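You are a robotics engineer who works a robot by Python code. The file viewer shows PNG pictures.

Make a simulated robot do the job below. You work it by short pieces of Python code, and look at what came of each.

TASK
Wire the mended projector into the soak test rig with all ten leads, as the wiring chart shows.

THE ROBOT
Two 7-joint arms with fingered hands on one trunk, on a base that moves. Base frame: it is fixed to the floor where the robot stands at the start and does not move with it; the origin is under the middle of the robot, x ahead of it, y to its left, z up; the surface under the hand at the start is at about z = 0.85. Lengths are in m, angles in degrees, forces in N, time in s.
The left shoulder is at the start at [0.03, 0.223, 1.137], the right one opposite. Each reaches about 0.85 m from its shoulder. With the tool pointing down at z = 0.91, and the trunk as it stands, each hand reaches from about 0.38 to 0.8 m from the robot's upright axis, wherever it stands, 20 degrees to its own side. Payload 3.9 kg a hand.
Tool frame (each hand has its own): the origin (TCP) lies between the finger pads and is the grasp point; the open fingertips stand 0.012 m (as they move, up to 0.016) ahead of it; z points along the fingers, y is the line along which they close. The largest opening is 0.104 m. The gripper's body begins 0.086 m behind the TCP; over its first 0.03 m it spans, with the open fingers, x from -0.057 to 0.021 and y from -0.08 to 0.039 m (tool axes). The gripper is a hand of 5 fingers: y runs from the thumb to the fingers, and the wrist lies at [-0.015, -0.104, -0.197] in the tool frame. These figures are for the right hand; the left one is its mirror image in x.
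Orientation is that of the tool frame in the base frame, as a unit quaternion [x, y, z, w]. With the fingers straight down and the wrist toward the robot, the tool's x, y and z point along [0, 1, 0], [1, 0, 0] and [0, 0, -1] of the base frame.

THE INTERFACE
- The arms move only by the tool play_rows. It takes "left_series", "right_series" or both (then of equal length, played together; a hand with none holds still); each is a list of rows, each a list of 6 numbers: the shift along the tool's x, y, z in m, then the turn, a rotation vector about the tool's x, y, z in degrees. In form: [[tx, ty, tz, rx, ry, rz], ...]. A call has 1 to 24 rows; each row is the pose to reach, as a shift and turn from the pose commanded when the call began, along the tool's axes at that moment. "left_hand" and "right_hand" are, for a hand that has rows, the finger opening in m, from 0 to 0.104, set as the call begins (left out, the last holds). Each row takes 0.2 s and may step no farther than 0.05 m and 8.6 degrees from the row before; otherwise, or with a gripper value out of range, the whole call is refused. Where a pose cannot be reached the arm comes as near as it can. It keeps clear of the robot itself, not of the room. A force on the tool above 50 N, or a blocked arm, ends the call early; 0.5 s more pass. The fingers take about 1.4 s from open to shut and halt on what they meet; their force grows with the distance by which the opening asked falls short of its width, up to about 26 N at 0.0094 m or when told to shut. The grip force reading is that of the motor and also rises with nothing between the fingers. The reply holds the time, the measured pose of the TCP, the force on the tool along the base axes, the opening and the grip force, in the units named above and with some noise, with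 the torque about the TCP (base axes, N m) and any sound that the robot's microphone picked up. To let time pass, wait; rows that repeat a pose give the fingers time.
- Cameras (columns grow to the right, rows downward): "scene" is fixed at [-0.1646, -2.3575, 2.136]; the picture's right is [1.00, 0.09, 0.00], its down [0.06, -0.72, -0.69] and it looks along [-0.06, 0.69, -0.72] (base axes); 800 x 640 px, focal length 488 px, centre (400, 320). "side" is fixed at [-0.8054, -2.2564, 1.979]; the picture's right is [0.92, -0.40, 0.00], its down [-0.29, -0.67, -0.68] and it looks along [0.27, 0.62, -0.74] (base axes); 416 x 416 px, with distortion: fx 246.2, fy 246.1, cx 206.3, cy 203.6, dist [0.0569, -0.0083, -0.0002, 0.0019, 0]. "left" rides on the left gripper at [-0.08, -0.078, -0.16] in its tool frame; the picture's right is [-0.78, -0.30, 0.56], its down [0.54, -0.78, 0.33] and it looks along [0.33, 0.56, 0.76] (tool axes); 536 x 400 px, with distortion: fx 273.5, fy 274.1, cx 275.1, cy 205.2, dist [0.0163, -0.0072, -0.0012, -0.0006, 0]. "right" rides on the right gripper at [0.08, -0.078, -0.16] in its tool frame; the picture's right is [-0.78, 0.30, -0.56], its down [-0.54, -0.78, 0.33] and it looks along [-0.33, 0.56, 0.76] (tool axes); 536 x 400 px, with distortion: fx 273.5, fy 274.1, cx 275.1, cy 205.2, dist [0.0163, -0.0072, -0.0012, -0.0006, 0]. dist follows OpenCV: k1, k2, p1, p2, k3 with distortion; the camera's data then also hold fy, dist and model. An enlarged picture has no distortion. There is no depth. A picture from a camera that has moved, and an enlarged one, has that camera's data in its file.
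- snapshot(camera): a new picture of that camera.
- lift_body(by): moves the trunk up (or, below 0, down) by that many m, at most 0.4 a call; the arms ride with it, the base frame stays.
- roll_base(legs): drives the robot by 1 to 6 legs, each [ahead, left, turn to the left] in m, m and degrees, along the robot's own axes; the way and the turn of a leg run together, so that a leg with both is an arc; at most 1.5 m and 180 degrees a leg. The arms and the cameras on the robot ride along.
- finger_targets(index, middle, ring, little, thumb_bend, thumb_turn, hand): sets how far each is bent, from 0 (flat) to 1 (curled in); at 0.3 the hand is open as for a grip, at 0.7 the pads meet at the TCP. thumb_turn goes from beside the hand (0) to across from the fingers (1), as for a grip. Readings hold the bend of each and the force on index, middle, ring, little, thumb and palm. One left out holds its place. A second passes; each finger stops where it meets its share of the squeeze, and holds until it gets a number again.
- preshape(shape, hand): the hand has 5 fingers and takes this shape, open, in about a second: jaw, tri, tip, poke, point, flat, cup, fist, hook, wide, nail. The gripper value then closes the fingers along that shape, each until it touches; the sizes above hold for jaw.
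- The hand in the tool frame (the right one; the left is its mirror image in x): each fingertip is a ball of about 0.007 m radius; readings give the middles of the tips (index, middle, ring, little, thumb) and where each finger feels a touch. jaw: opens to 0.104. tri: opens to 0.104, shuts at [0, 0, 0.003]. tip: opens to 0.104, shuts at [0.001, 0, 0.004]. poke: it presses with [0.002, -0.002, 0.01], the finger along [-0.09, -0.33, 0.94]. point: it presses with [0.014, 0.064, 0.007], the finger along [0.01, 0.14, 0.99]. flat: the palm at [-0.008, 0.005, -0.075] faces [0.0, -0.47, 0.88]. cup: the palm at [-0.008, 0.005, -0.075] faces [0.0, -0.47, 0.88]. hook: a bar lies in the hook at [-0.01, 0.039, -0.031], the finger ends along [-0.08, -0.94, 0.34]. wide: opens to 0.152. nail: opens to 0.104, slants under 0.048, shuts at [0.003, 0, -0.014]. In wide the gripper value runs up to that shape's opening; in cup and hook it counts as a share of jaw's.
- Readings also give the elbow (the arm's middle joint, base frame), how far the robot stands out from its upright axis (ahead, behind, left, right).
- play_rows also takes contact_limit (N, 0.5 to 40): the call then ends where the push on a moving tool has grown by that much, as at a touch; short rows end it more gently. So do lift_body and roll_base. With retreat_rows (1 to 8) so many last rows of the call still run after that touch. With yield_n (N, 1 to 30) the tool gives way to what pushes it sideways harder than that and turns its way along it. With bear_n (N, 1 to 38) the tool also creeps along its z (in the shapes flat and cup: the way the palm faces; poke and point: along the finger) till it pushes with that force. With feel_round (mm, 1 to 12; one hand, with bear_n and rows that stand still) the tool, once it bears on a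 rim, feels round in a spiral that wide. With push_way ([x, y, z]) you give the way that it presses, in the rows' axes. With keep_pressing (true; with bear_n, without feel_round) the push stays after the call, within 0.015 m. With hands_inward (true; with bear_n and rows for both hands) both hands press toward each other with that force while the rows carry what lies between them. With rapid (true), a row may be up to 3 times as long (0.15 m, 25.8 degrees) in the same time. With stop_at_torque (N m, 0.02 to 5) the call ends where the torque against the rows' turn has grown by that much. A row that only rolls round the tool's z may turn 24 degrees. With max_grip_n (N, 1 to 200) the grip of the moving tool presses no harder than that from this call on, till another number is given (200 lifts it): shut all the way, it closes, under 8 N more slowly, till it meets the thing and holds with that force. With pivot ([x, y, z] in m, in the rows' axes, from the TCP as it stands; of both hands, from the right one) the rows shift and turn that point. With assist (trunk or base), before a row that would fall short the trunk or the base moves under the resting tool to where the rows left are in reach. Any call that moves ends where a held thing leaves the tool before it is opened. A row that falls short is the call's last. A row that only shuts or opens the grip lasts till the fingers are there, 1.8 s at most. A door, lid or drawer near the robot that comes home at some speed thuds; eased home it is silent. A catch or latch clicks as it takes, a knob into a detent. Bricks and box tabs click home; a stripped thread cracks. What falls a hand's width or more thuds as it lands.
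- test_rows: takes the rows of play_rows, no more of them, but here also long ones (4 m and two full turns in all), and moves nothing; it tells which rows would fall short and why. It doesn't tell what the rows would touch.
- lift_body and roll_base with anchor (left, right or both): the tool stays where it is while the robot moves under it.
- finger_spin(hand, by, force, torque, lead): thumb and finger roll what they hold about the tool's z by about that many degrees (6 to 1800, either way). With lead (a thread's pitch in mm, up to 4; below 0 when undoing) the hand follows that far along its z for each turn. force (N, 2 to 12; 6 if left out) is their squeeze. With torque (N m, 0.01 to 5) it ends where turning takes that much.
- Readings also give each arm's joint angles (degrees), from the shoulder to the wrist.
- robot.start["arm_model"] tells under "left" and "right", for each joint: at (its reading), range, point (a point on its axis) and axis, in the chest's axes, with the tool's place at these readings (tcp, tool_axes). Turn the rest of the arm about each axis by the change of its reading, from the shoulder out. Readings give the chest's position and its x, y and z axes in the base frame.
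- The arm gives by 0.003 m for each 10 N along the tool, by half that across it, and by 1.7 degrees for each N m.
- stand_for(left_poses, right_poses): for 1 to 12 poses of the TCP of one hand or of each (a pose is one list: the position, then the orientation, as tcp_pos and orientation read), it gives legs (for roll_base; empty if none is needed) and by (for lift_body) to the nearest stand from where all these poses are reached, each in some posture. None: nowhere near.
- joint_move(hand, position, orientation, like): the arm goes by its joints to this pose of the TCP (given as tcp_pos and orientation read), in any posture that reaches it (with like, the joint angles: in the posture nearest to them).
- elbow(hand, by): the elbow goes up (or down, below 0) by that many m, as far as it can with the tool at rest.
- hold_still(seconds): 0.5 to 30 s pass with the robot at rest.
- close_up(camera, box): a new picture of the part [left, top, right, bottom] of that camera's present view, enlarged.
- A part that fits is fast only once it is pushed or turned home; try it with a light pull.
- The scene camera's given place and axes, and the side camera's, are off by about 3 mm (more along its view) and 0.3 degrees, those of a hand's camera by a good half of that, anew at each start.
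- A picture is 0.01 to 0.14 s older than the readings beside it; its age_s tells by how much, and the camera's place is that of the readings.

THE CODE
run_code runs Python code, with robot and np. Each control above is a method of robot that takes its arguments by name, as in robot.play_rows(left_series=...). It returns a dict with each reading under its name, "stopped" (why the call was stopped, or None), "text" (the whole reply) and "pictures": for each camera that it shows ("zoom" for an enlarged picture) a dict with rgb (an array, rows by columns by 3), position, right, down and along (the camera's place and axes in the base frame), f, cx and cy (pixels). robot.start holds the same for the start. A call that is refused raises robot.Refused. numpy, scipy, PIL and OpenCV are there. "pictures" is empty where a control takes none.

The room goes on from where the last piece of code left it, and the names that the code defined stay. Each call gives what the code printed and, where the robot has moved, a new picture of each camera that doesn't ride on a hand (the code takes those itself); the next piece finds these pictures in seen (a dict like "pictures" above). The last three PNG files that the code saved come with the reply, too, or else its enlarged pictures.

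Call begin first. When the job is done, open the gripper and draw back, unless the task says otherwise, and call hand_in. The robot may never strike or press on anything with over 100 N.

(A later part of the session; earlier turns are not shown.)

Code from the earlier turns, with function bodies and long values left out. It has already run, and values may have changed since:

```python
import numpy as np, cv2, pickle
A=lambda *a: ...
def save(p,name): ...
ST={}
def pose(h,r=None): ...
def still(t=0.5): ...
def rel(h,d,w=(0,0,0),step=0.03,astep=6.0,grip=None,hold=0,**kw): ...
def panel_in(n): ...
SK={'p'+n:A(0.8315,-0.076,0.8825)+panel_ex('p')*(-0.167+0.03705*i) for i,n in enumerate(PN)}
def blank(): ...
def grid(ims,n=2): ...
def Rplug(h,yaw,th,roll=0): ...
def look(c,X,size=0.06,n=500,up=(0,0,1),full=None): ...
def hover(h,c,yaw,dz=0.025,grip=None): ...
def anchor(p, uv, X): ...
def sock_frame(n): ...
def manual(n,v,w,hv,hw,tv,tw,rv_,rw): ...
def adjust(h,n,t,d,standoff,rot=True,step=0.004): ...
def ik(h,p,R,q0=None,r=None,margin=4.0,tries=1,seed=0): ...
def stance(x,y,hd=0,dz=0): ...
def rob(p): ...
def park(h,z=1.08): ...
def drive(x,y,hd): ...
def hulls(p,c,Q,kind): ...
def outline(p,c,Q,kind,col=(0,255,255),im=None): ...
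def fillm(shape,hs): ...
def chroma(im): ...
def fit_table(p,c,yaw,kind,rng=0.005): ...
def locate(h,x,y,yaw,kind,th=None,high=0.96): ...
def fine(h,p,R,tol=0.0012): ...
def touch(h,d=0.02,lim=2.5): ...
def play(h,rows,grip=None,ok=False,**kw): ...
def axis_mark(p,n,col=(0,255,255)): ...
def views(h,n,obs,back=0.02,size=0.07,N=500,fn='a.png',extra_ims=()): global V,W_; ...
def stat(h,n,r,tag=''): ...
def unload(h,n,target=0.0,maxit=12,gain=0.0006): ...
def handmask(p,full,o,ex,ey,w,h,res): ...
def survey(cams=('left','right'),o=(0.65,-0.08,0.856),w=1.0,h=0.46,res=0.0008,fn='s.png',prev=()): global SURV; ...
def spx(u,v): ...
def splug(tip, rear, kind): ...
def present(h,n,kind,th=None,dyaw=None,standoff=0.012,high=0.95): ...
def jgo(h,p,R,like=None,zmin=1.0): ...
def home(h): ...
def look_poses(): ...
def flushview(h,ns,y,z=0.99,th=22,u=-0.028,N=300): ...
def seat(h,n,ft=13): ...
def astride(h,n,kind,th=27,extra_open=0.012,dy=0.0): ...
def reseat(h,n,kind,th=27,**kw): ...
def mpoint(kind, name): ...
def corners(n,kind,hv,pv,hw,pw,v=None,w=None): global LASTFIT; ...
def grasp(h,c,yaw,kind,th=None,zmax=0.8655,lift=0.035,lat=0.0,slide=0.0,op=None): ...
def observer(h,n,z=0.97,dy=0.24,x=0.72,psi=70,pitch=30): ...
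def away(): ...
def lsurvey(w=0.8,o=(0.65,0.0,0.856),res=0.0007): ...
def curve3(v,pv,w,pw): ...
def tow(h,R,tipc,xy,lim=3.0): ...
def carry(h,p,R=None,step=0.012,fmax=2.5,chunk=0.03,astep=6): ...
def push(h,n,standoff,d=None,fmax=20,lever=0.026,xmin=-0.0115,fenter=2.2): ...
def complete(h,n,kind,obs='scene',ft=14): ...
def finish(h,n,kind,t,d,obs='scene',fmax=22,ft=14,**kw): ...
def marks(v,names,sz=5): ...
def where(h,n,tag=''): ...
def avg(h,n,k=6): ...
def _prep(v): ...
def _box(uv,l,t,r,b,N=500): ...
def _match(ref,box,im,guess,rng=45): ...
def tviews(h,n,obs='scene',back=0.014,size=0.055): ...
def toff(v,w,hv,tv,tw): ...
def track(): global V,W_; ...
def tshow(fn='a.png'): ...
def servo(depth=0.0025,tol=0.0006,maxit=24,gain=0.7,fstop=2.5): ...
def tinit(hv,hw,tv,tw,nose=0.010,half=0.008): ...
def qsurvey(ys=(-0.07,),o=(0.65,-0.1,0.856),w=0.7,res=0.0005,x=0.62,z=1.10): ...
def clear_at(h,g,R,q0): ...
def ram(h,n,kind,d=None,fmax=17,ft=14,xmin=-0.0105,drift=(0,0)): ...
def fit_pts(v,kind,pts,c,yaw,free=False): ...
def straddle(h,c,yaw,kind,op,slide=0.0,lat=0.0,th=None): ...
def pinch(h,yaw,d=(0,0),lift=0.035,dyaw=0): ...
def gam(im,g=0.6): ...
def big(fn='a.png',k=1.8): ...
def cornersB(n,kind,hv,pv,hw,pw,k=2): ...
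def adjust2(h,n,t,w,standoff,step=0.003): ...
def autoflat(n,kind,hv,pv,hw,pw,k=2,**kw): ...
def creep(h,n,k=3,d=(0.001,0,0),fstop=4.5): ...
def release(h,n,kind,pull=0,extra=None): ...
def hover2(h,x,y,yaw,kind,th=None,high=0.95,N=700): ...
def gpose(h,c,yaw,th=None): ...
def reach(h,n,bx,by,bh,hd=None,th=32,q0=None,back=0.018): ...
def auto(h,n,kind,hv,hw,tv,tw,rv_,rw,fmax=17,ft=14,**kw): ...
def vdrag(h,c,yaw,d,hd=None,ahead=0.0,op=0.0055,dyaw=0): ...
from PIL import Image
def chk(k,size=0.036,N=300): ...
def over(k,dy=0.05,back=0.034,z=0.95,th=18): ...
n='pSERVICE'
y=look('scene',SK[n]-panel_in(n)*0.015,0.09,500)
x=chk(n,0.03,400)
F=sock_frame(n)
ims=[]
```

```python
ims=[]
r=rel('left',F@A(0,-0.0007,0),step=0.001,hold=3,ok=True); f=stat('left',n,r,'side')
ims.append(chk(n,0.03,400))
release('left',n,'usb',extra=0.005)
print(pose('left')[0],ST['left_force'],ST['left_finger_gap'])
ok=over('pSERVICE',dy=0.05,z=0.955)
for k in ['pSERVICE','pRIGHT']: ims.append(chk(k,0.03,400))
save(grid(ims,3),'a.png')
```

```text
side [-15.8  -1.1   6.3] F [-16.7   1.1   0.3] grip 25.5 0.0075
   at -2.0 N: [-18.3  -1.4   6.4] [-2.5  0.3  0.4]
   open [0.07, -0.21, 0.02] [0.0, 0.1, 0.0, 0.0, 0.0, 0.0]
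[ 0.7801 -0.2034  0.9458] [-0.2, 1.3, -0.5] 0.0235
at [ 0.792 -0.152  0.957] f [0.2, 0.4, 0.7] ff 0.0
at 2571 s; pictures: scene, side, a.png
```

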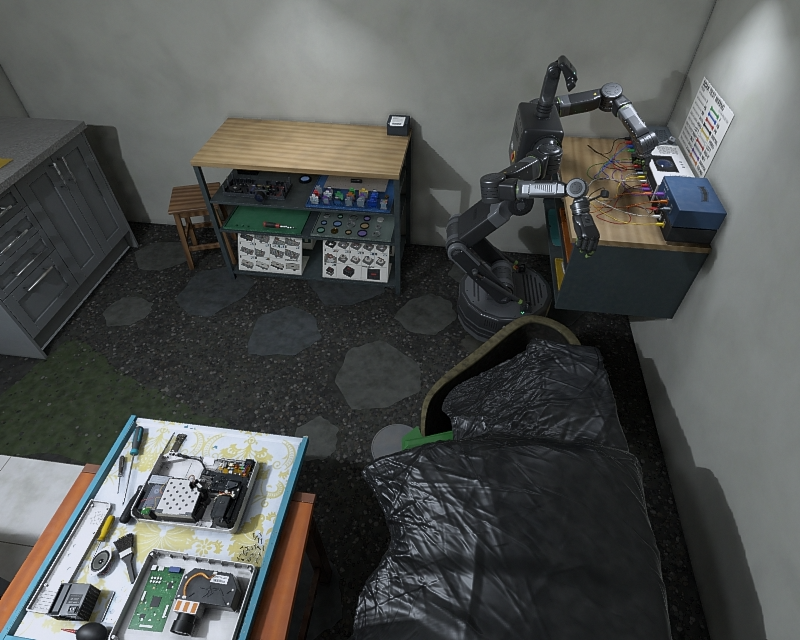

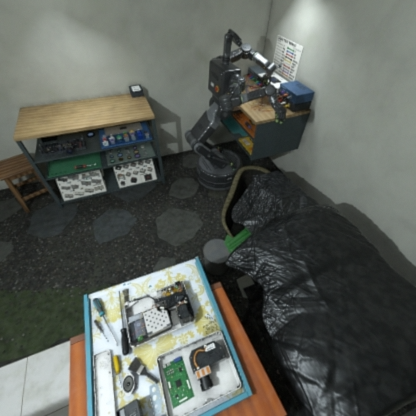

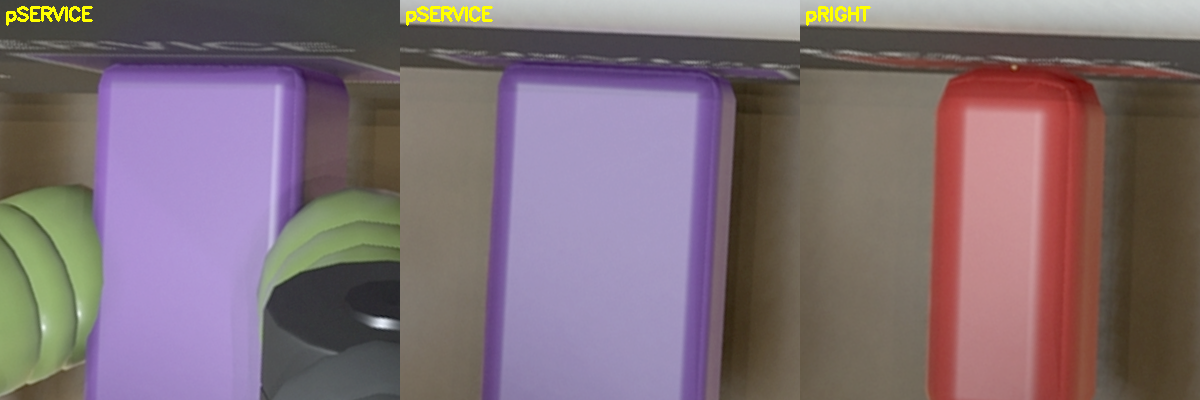

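```python
n='pNET'; F=sock_frame(n)
ok=over(n,dy=0.0,z=0.955,th=27)
try:
    r=astride('left',n,'net',27,extra_open=0.007,dy=-0.0008)
except Exception as e:
    print('halt',e)
x=look('left',SK[n]-panel_in(n)*0.015,0.08,500,up=A(1,0,0)); y=look('scene',SK[n]-panel_in(n)*0.015,0.09,500)
save(grid([gam(x['rgb'],0.8),gam(y['rgb'],0.7)],2),'a.png')
print(pose('left')[0]-SK[n],ST['left_force'],ST['left_finger_gap'],ST['left_finger forces'])
```

```text
at [ 0.798 -0.055  0.956] f [0.7, 0.3, -0.8] ff 0.1
   astride [-16.5   0.3   4.8] F [ 0.6 -1.5  1.5] grip 2.3 0.0214
halt touched on the way down
[-0.0164  0.0011  0.0048] [-0.6, -1.7, 0.9] 0.0214 [2.3, 0.0, 0.0, 0.0, 0.0, 0.0]
at 2582 s; pictures: scene, side, a.png
```

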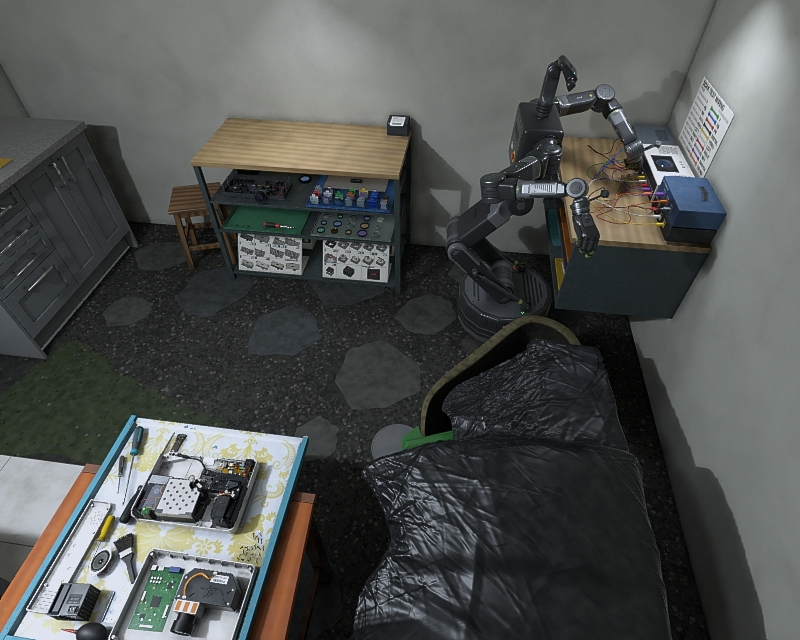

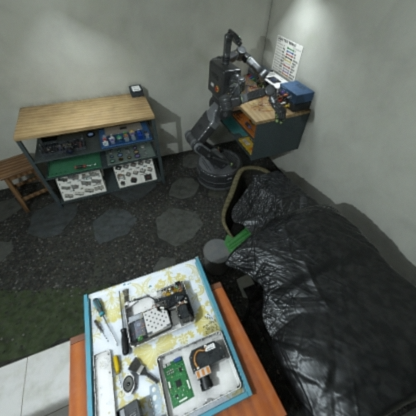

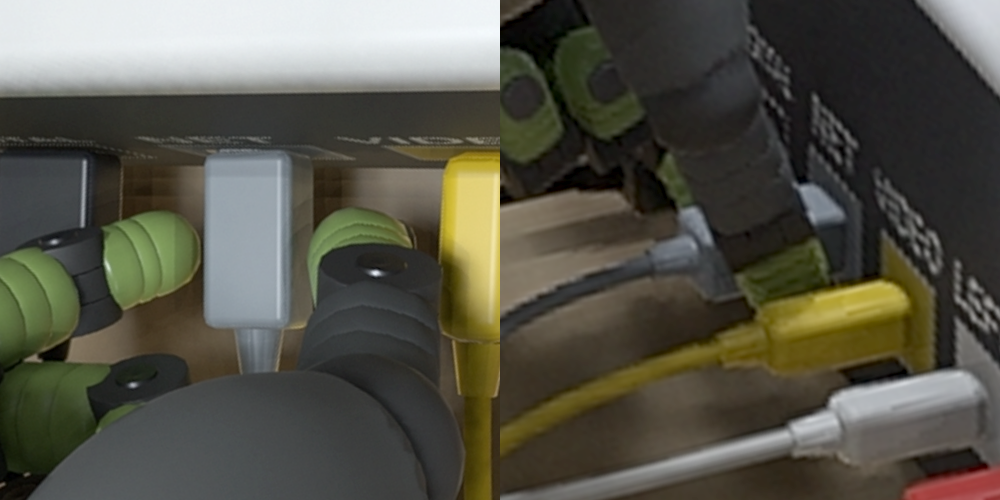

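```python
r=rel('left',F@A(-0.002,-0.0008,0.0015),step=0.002,hold=1,ok=True)
r=rel('left',[0,0,0],step=0.003,hold=5,grip=0.0,ok=True)
f=stat('left',n,still(),'pinched')
seat('left',n,14)
ims=[chk(n,0.03,400)]
for i in range(2):
    r=rel('left',F@A(0,0.001,0),step=0.001,hold=3,ok=True); f=stat('left',n,r,'side')
    ims.append(chk(n,0.03,400))
    if abs(f[1])>3: break
save(grid(ims,3),'a.png')
```

```text
pinched [-20.1   0.5   7.7] F [-0.9  0.7  0.4] grip 25.6 0.007
   seated [-17.   -0.    6.7] F [-15.2   0.5   0.5] grip 26.1 0.0069
   side [-17.1   0.1   6.6] F [-15.9  -0.9   1.2] grip 26.1 0.007
   side [-15.9  -0.5   6.9] F [-16.9  -2.7   2.5] grip 25.5 0.0066
at 2592 s; pictures: scene, side, a.png
```

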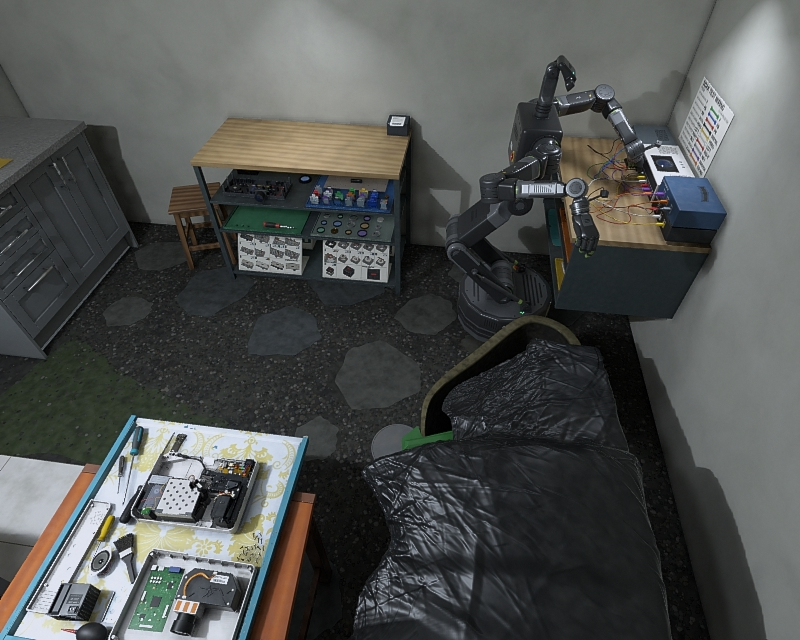

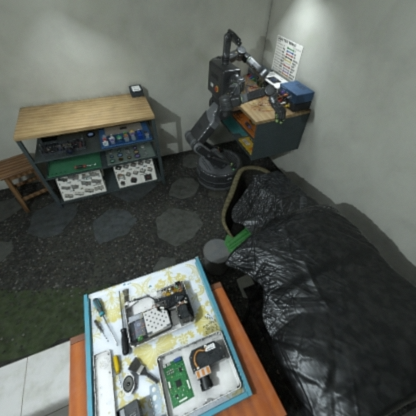

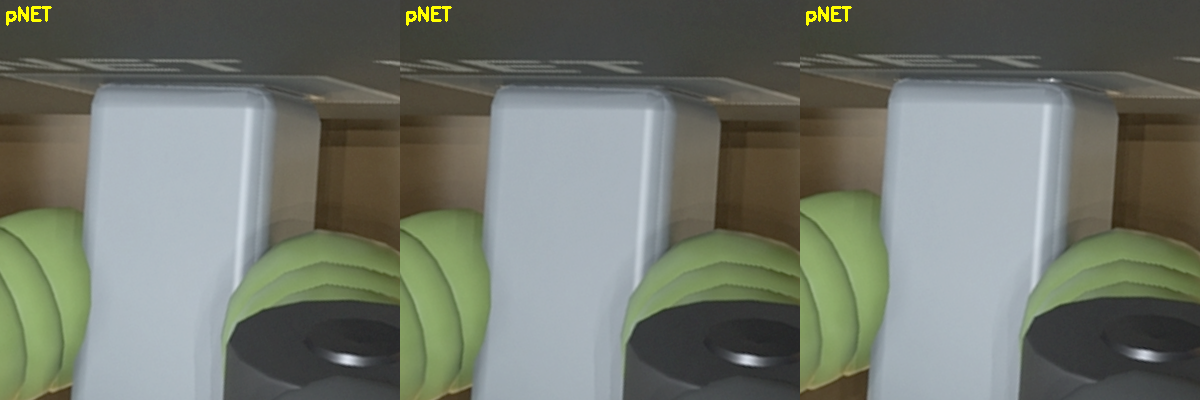

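```python
r=rel('left',F@A(0,-0.0016,0.0005),step=0.001,hold=3,ok=True); f=stat('left',n,r,'side')
release('left',n,'net',extra=0.004)
print(pose('left')[0],ST['left_force'],ST['left_finger_gap'])
ims=[]
ok=over('pNET',dy=0.045,z=0.955)
for k in ['pDIGITAL','pNET','pVIDEO']: ims.append(chk(k,0.03,400))
save(grid(ims,3),'a.png')
```

```text
side [-15.9  -0.7   7.1] F [-13.5  -0.4   1.2] grip 26.1 0.0067
   at -2.0 N: [-18.3  -0.9   6.8] [-1.5  0.1 -0. ]
   open [0.02, 0.23, 0.05] [0.0, 0.1, 0.0, 0.0, 0.0, 0.0]
[ 0.7865 -0.0556  0.9477] [0.8, 1.0, -0.3] 0.0169
  !! off by 0.0035 m 0.2 deg
at [ 0.8   -0.007  0.956] f [-0.9, 0.7, 0.6] ff 0.0
at 2602 s; pictures: scene, side, a.png
```

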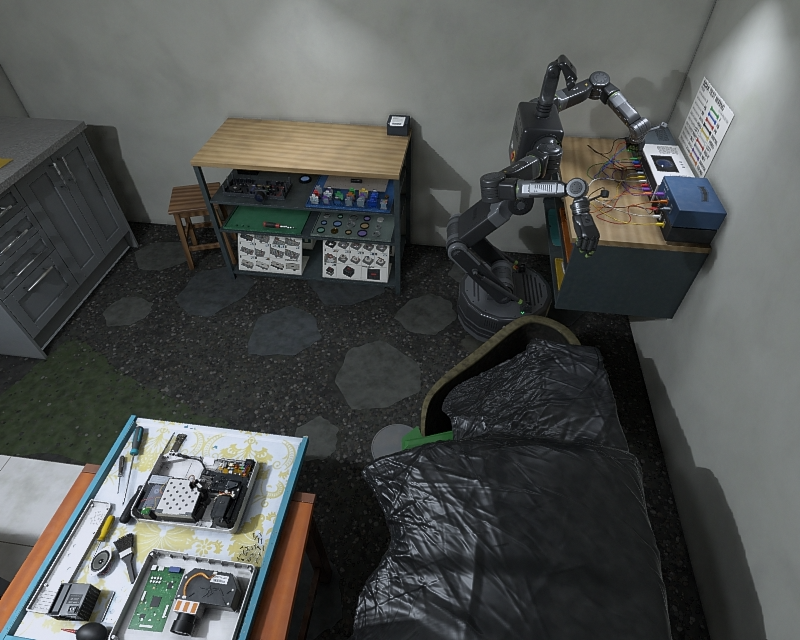

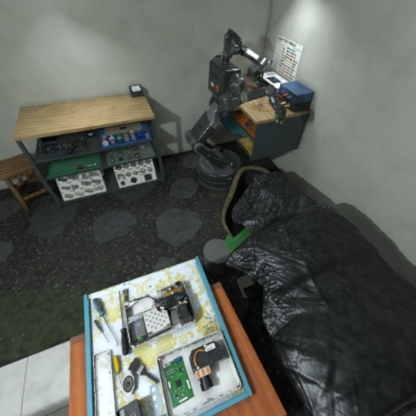

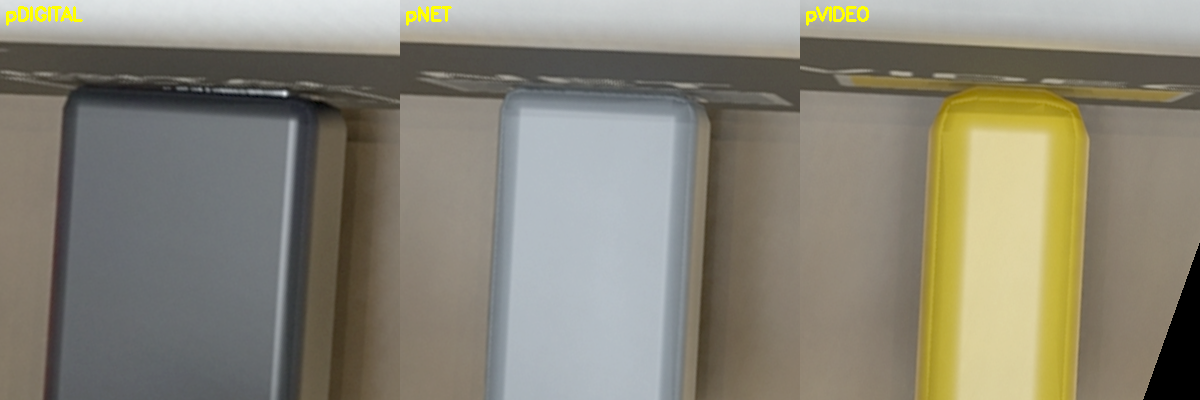

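```python
carry('left',[0.70,-0.02,1.06],Rplug('left',0,22),step=0.025,chunk=0.08)
print(pose('right')[0])
drive(0.25,-0.285,0); drive(0.25,-0.285,-33)
print(pose('left')[0],pose('right')[0],ST['left_force'],ST['right_force'])
```

```text
at [ 0.698 -0.019  1.061] f [-0.4, 0.3, 0.5] ff 0.0
[ 0.3606 -0.931   1.0498]
base [0.2481, -0.2799, -0.1] 
base [0.2521, -0.2827, -33.1] 
[ 0.7629 -0.3411  1.0606] [-0.0191 -0.9202  1.0508] [0.4, 0.6, 0.2] [0.3, 0.0, -0.2]
at 2612 s; pictures: scene, side
```

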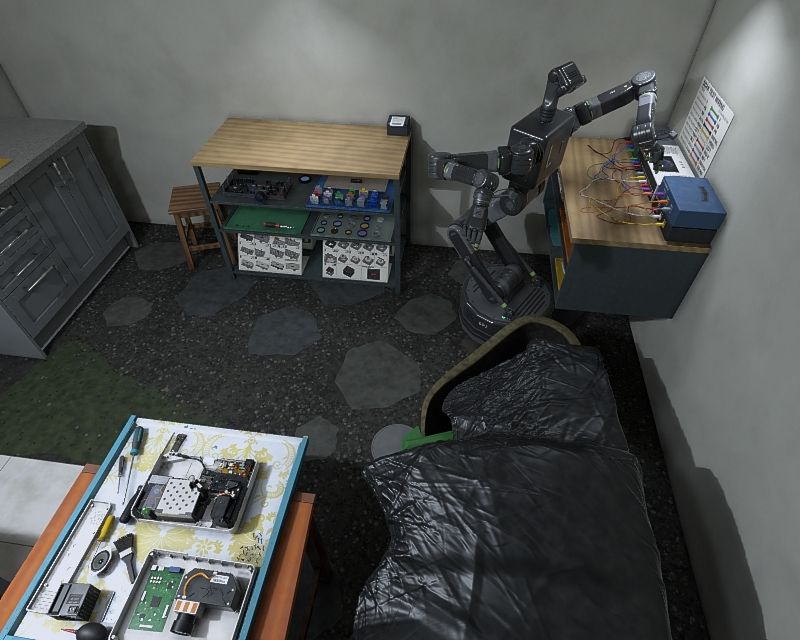

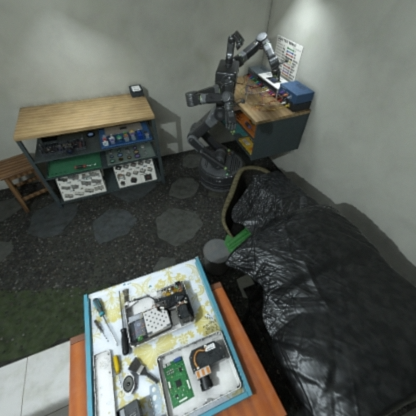

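```python
top=[];bot=[]
for m_,d_ in [('mSERVICE','dRIGHT'),('mSOUND','dLEFT'),('mNET','dVIDEO')]:
    ok=over(m_,dy=0.02,z=1.025,back=0.037)
    if not ok: break
    top.append(chk(m_,0.03,400)); bot.append(chk(d_,0.03,400))
save(grid(top+bot,3),'a.png')
```

```text
at [ 0.78  -0.35   1.026] f [-0.1, 0.1, 0.6] ff 0.1
at [ 0.779 -0.407  1.024] f [-0.1, 0.0, -0.3] ff 0.0
at [ 0.777 -0.469  1.025] f [0.7, 0.7, 0.4] ff 0.0
at 2618 s; pictures: scene, side, a.png
```

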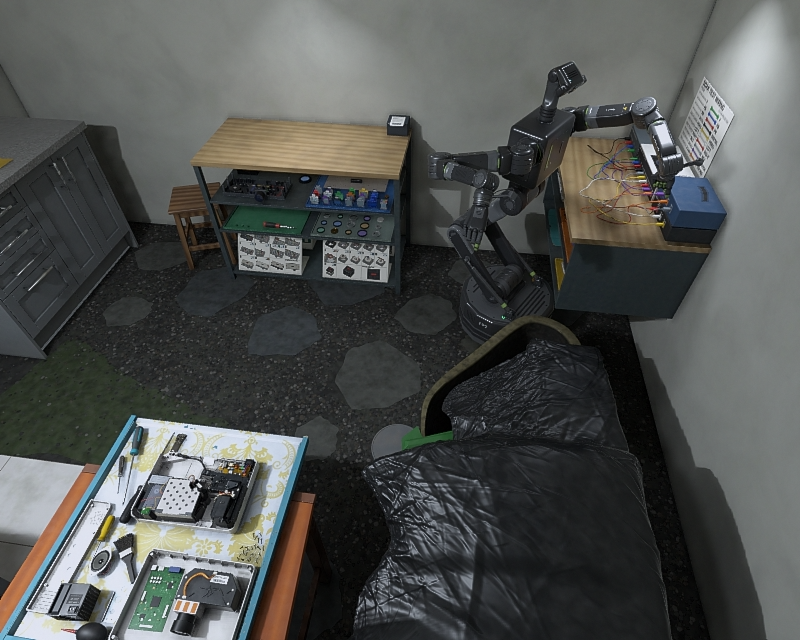

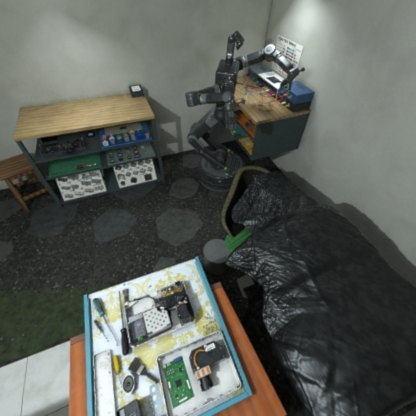

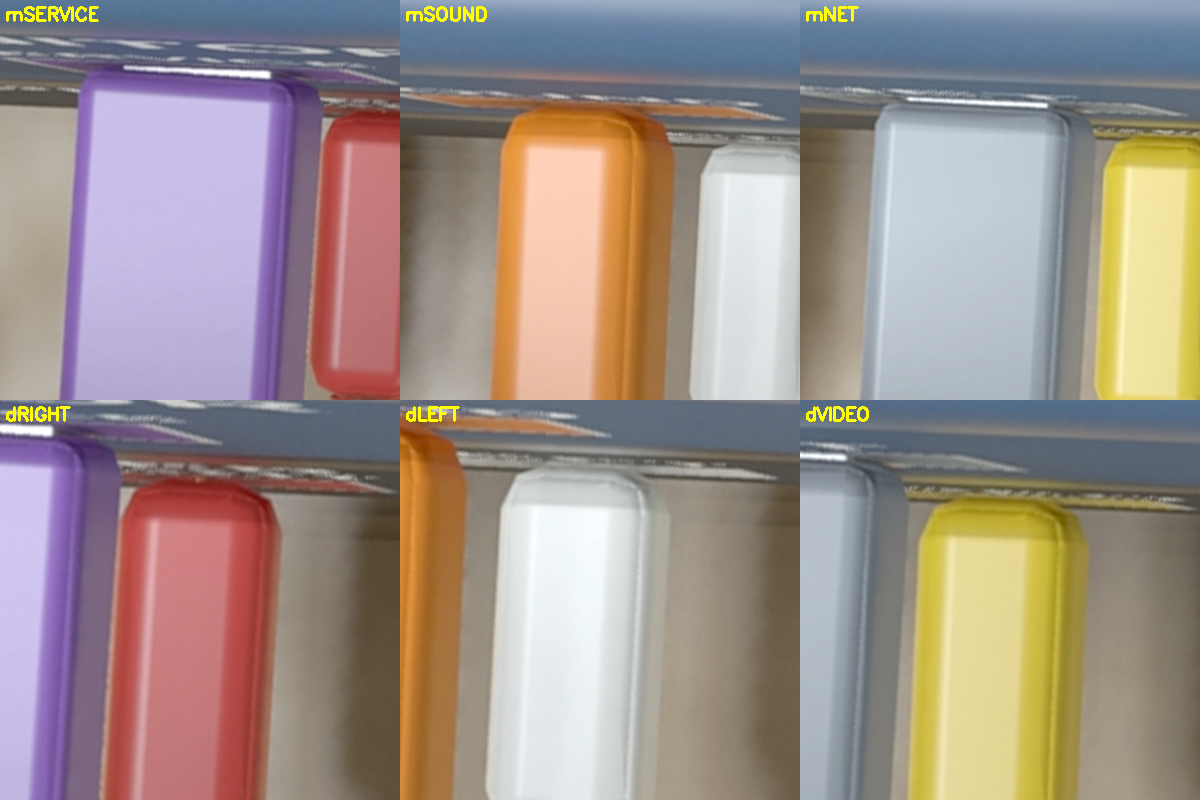

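```python
carry('left',[0.72,-0.42,1.08],Rplug('left',-10,22),step=0.025,chunk=0.08)
carry('left',[0.66,-0.30,1.12],Rplug('left',-33,22),step=0.025,chunk=0.08)
drive(0.24,-0.27,0)
drive(0.03,-0.25,0)
print(pose('left')[0],pose('right')[0],ST['left_force'],ST['right_force'])
z1=robot.close_up(camera='scene',box=[550,120,690,250])['pictures']['zoom']['rgb']
z2=robot.close_up(camera='scene',box=[650,70,770,185])['pictures']['zoom']['rgb']
Image.fromarray(gam(z1,0.8)).save('a.png'); Image.fromarray(z2).save('b.png')
```

```text
at [ 0.722 -0.42   1.082] f [0.2, -0.2, 0.5] ff 0.0
at [ 0.659 -0.299  1.12 ] f [-0.3, 0.6, -0.6] ff 0.0
base [0.2412, -0.2733, 0.0] 
base [0.0273, -0.2502, -0.1] 
[ 0.3808 -0.0365  1.1185] [ 0.1481 -0.928   1.0504] [0.3, 0.1, -0.6] [0.7, 1.5, -0.1]
at 2632 s; pictures: scene, side, a.png, b.png
```

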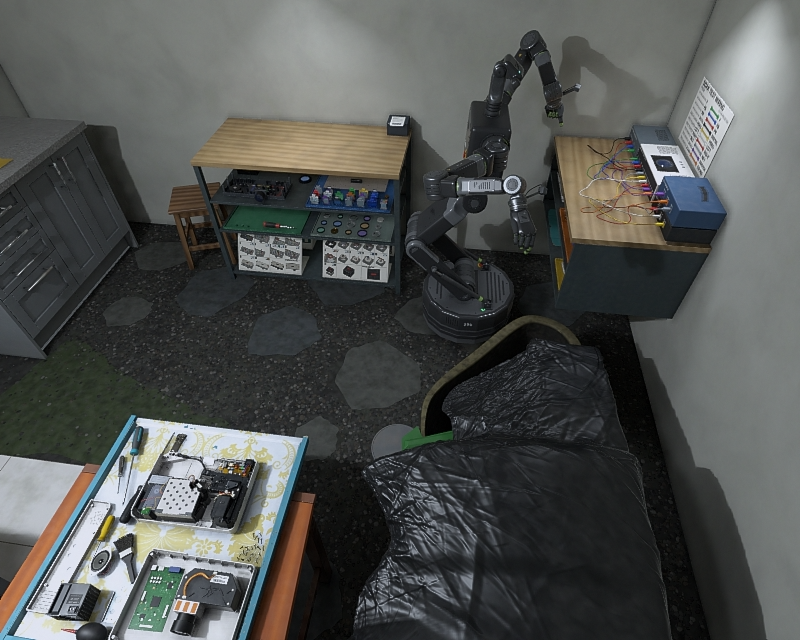

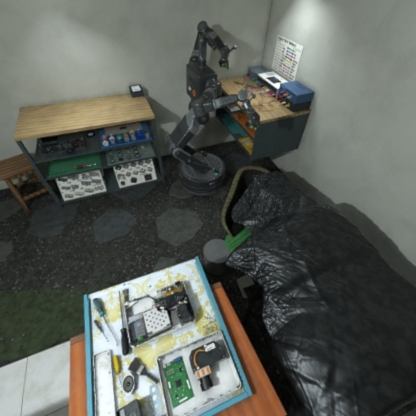

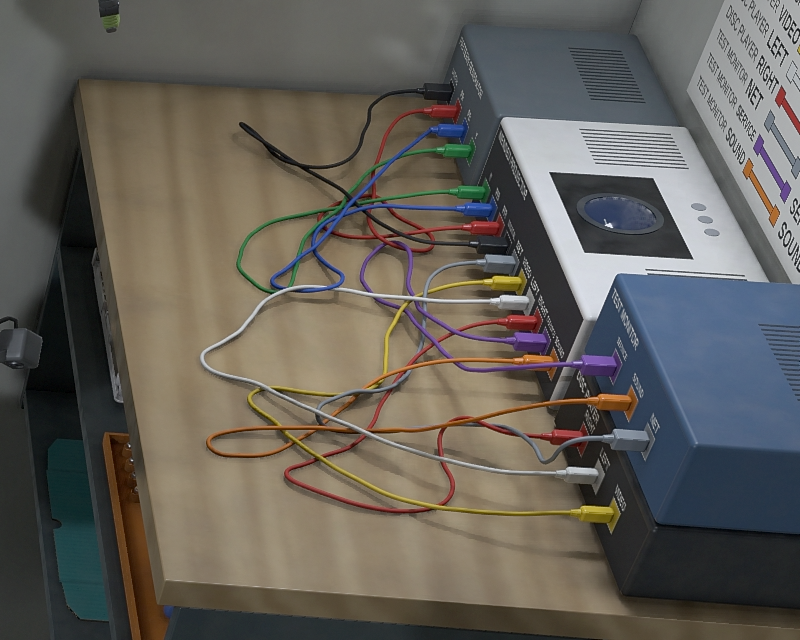

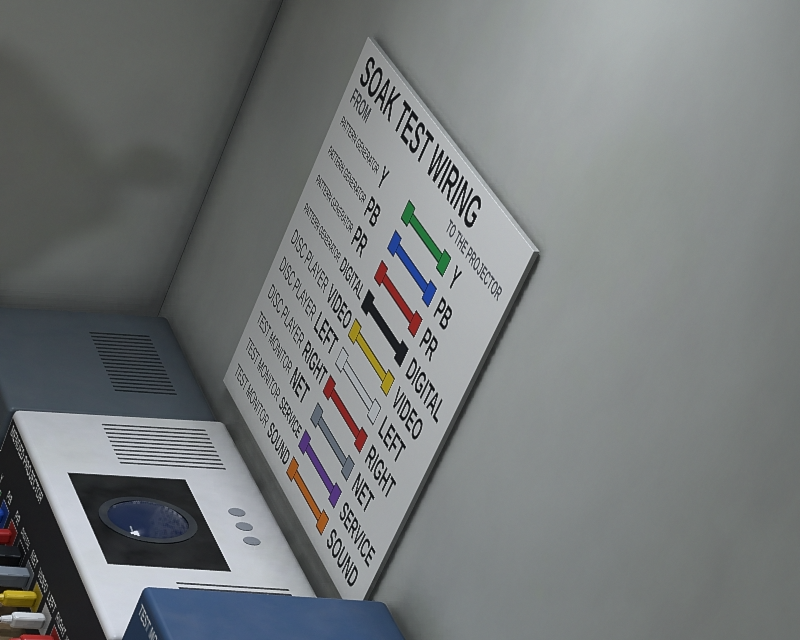

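```python
r=robot.play_rows(left_series=[[0,0,0,0,0,0]]*6,right_series=[[0,0,0,0,0,0]]*6,left_hand=0.09,right_hand=0.09)
r=robot.hold_still(seconds=15)
print(r['text'][:900])
z3=robot.close_up(camera='scene',box=[550,120,690,250])['pictures']['zoom']['rgb']
z4=robot.close_up(camera='scene',box=[595,130,695,235])['pictures']['zoom']['rgb']
Image.fromarray(gam(z4,0.8)).save('a.png')
print('mean abs diff',np.abs(z3.astype(float)-z1.astype(float))[80:540,300:660].mean())
```

```text
clock: 2649.5
left_tcp_pos: [0.3812, -0.0365, 1.1184]
left_orientation: [0.0, 0.982, 0.002, 0.191]
left_force: [-0.2, 0.0, -0.4]
left_mean force: [-0.1, 0.07, 0.03]
left_torque: [-0.01, 0.0, -0.01]
left_finger_gap: 0.0934
left_gripper_force: 0.1
left_shape: tip
left_bend: [0.34, 0.93, 0.95, 0.96, 0.35, 0.98]
left_finger forces: [0.0, 0.1, 0.0, 0.0, 0.1, 0.1]
left_fingertips: [[-0.0004, 0.0519, 0.0039], [0.008, -0.0039, -0.0474], [0.0255, -0.0067, -0.0557], [0.0355, -0.0082, -0.061], [0.0, -0.0537, 0.0029]]
left_joint angles: [149.5, 32.9, -118.4, 131.0, -73.7, 103.4, -2.6]
left_elbow: [0.2202, 0.1363, 1.3919]
right_tcp_pos: [0.1484, -0.928, 1.0504]
right_orientation: [0.984, 0.171, 0.008, 0.043]
right_force: [0.5, -1.2, 0.4]
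right_mean force: [0.0, -0.01, -0.07]
right_torque: [0.01, 0.0, -0.01]
right_finger_gap: 0.0907
right_gripper_force: 0.0
right_shape: tip
right_bend: [0.35, 0.93, 0.
mean abs diff 0.8150442834138486
at 2650 s; pictures: scene, side, a.png
```

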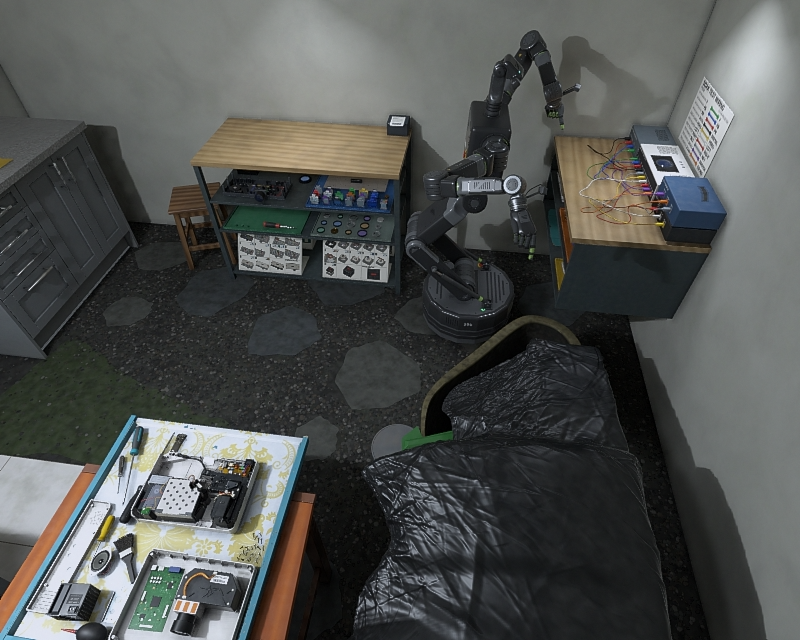

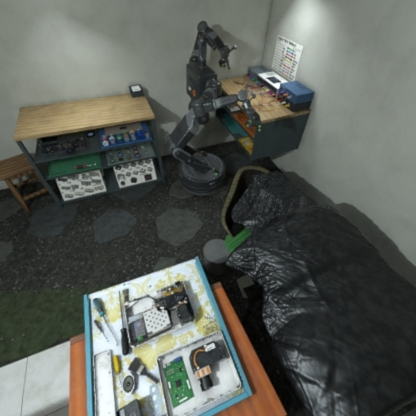

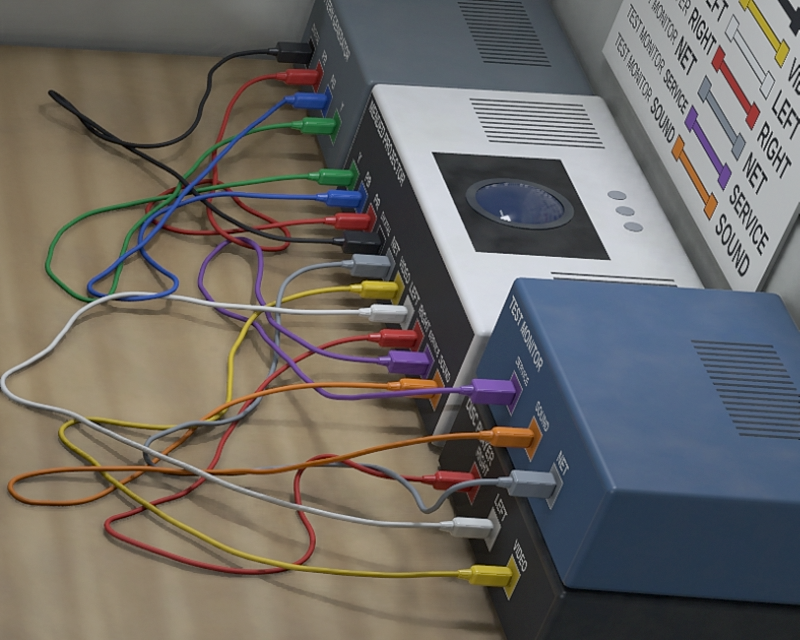

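Request:
hand_in()

```text
Handed in.
```

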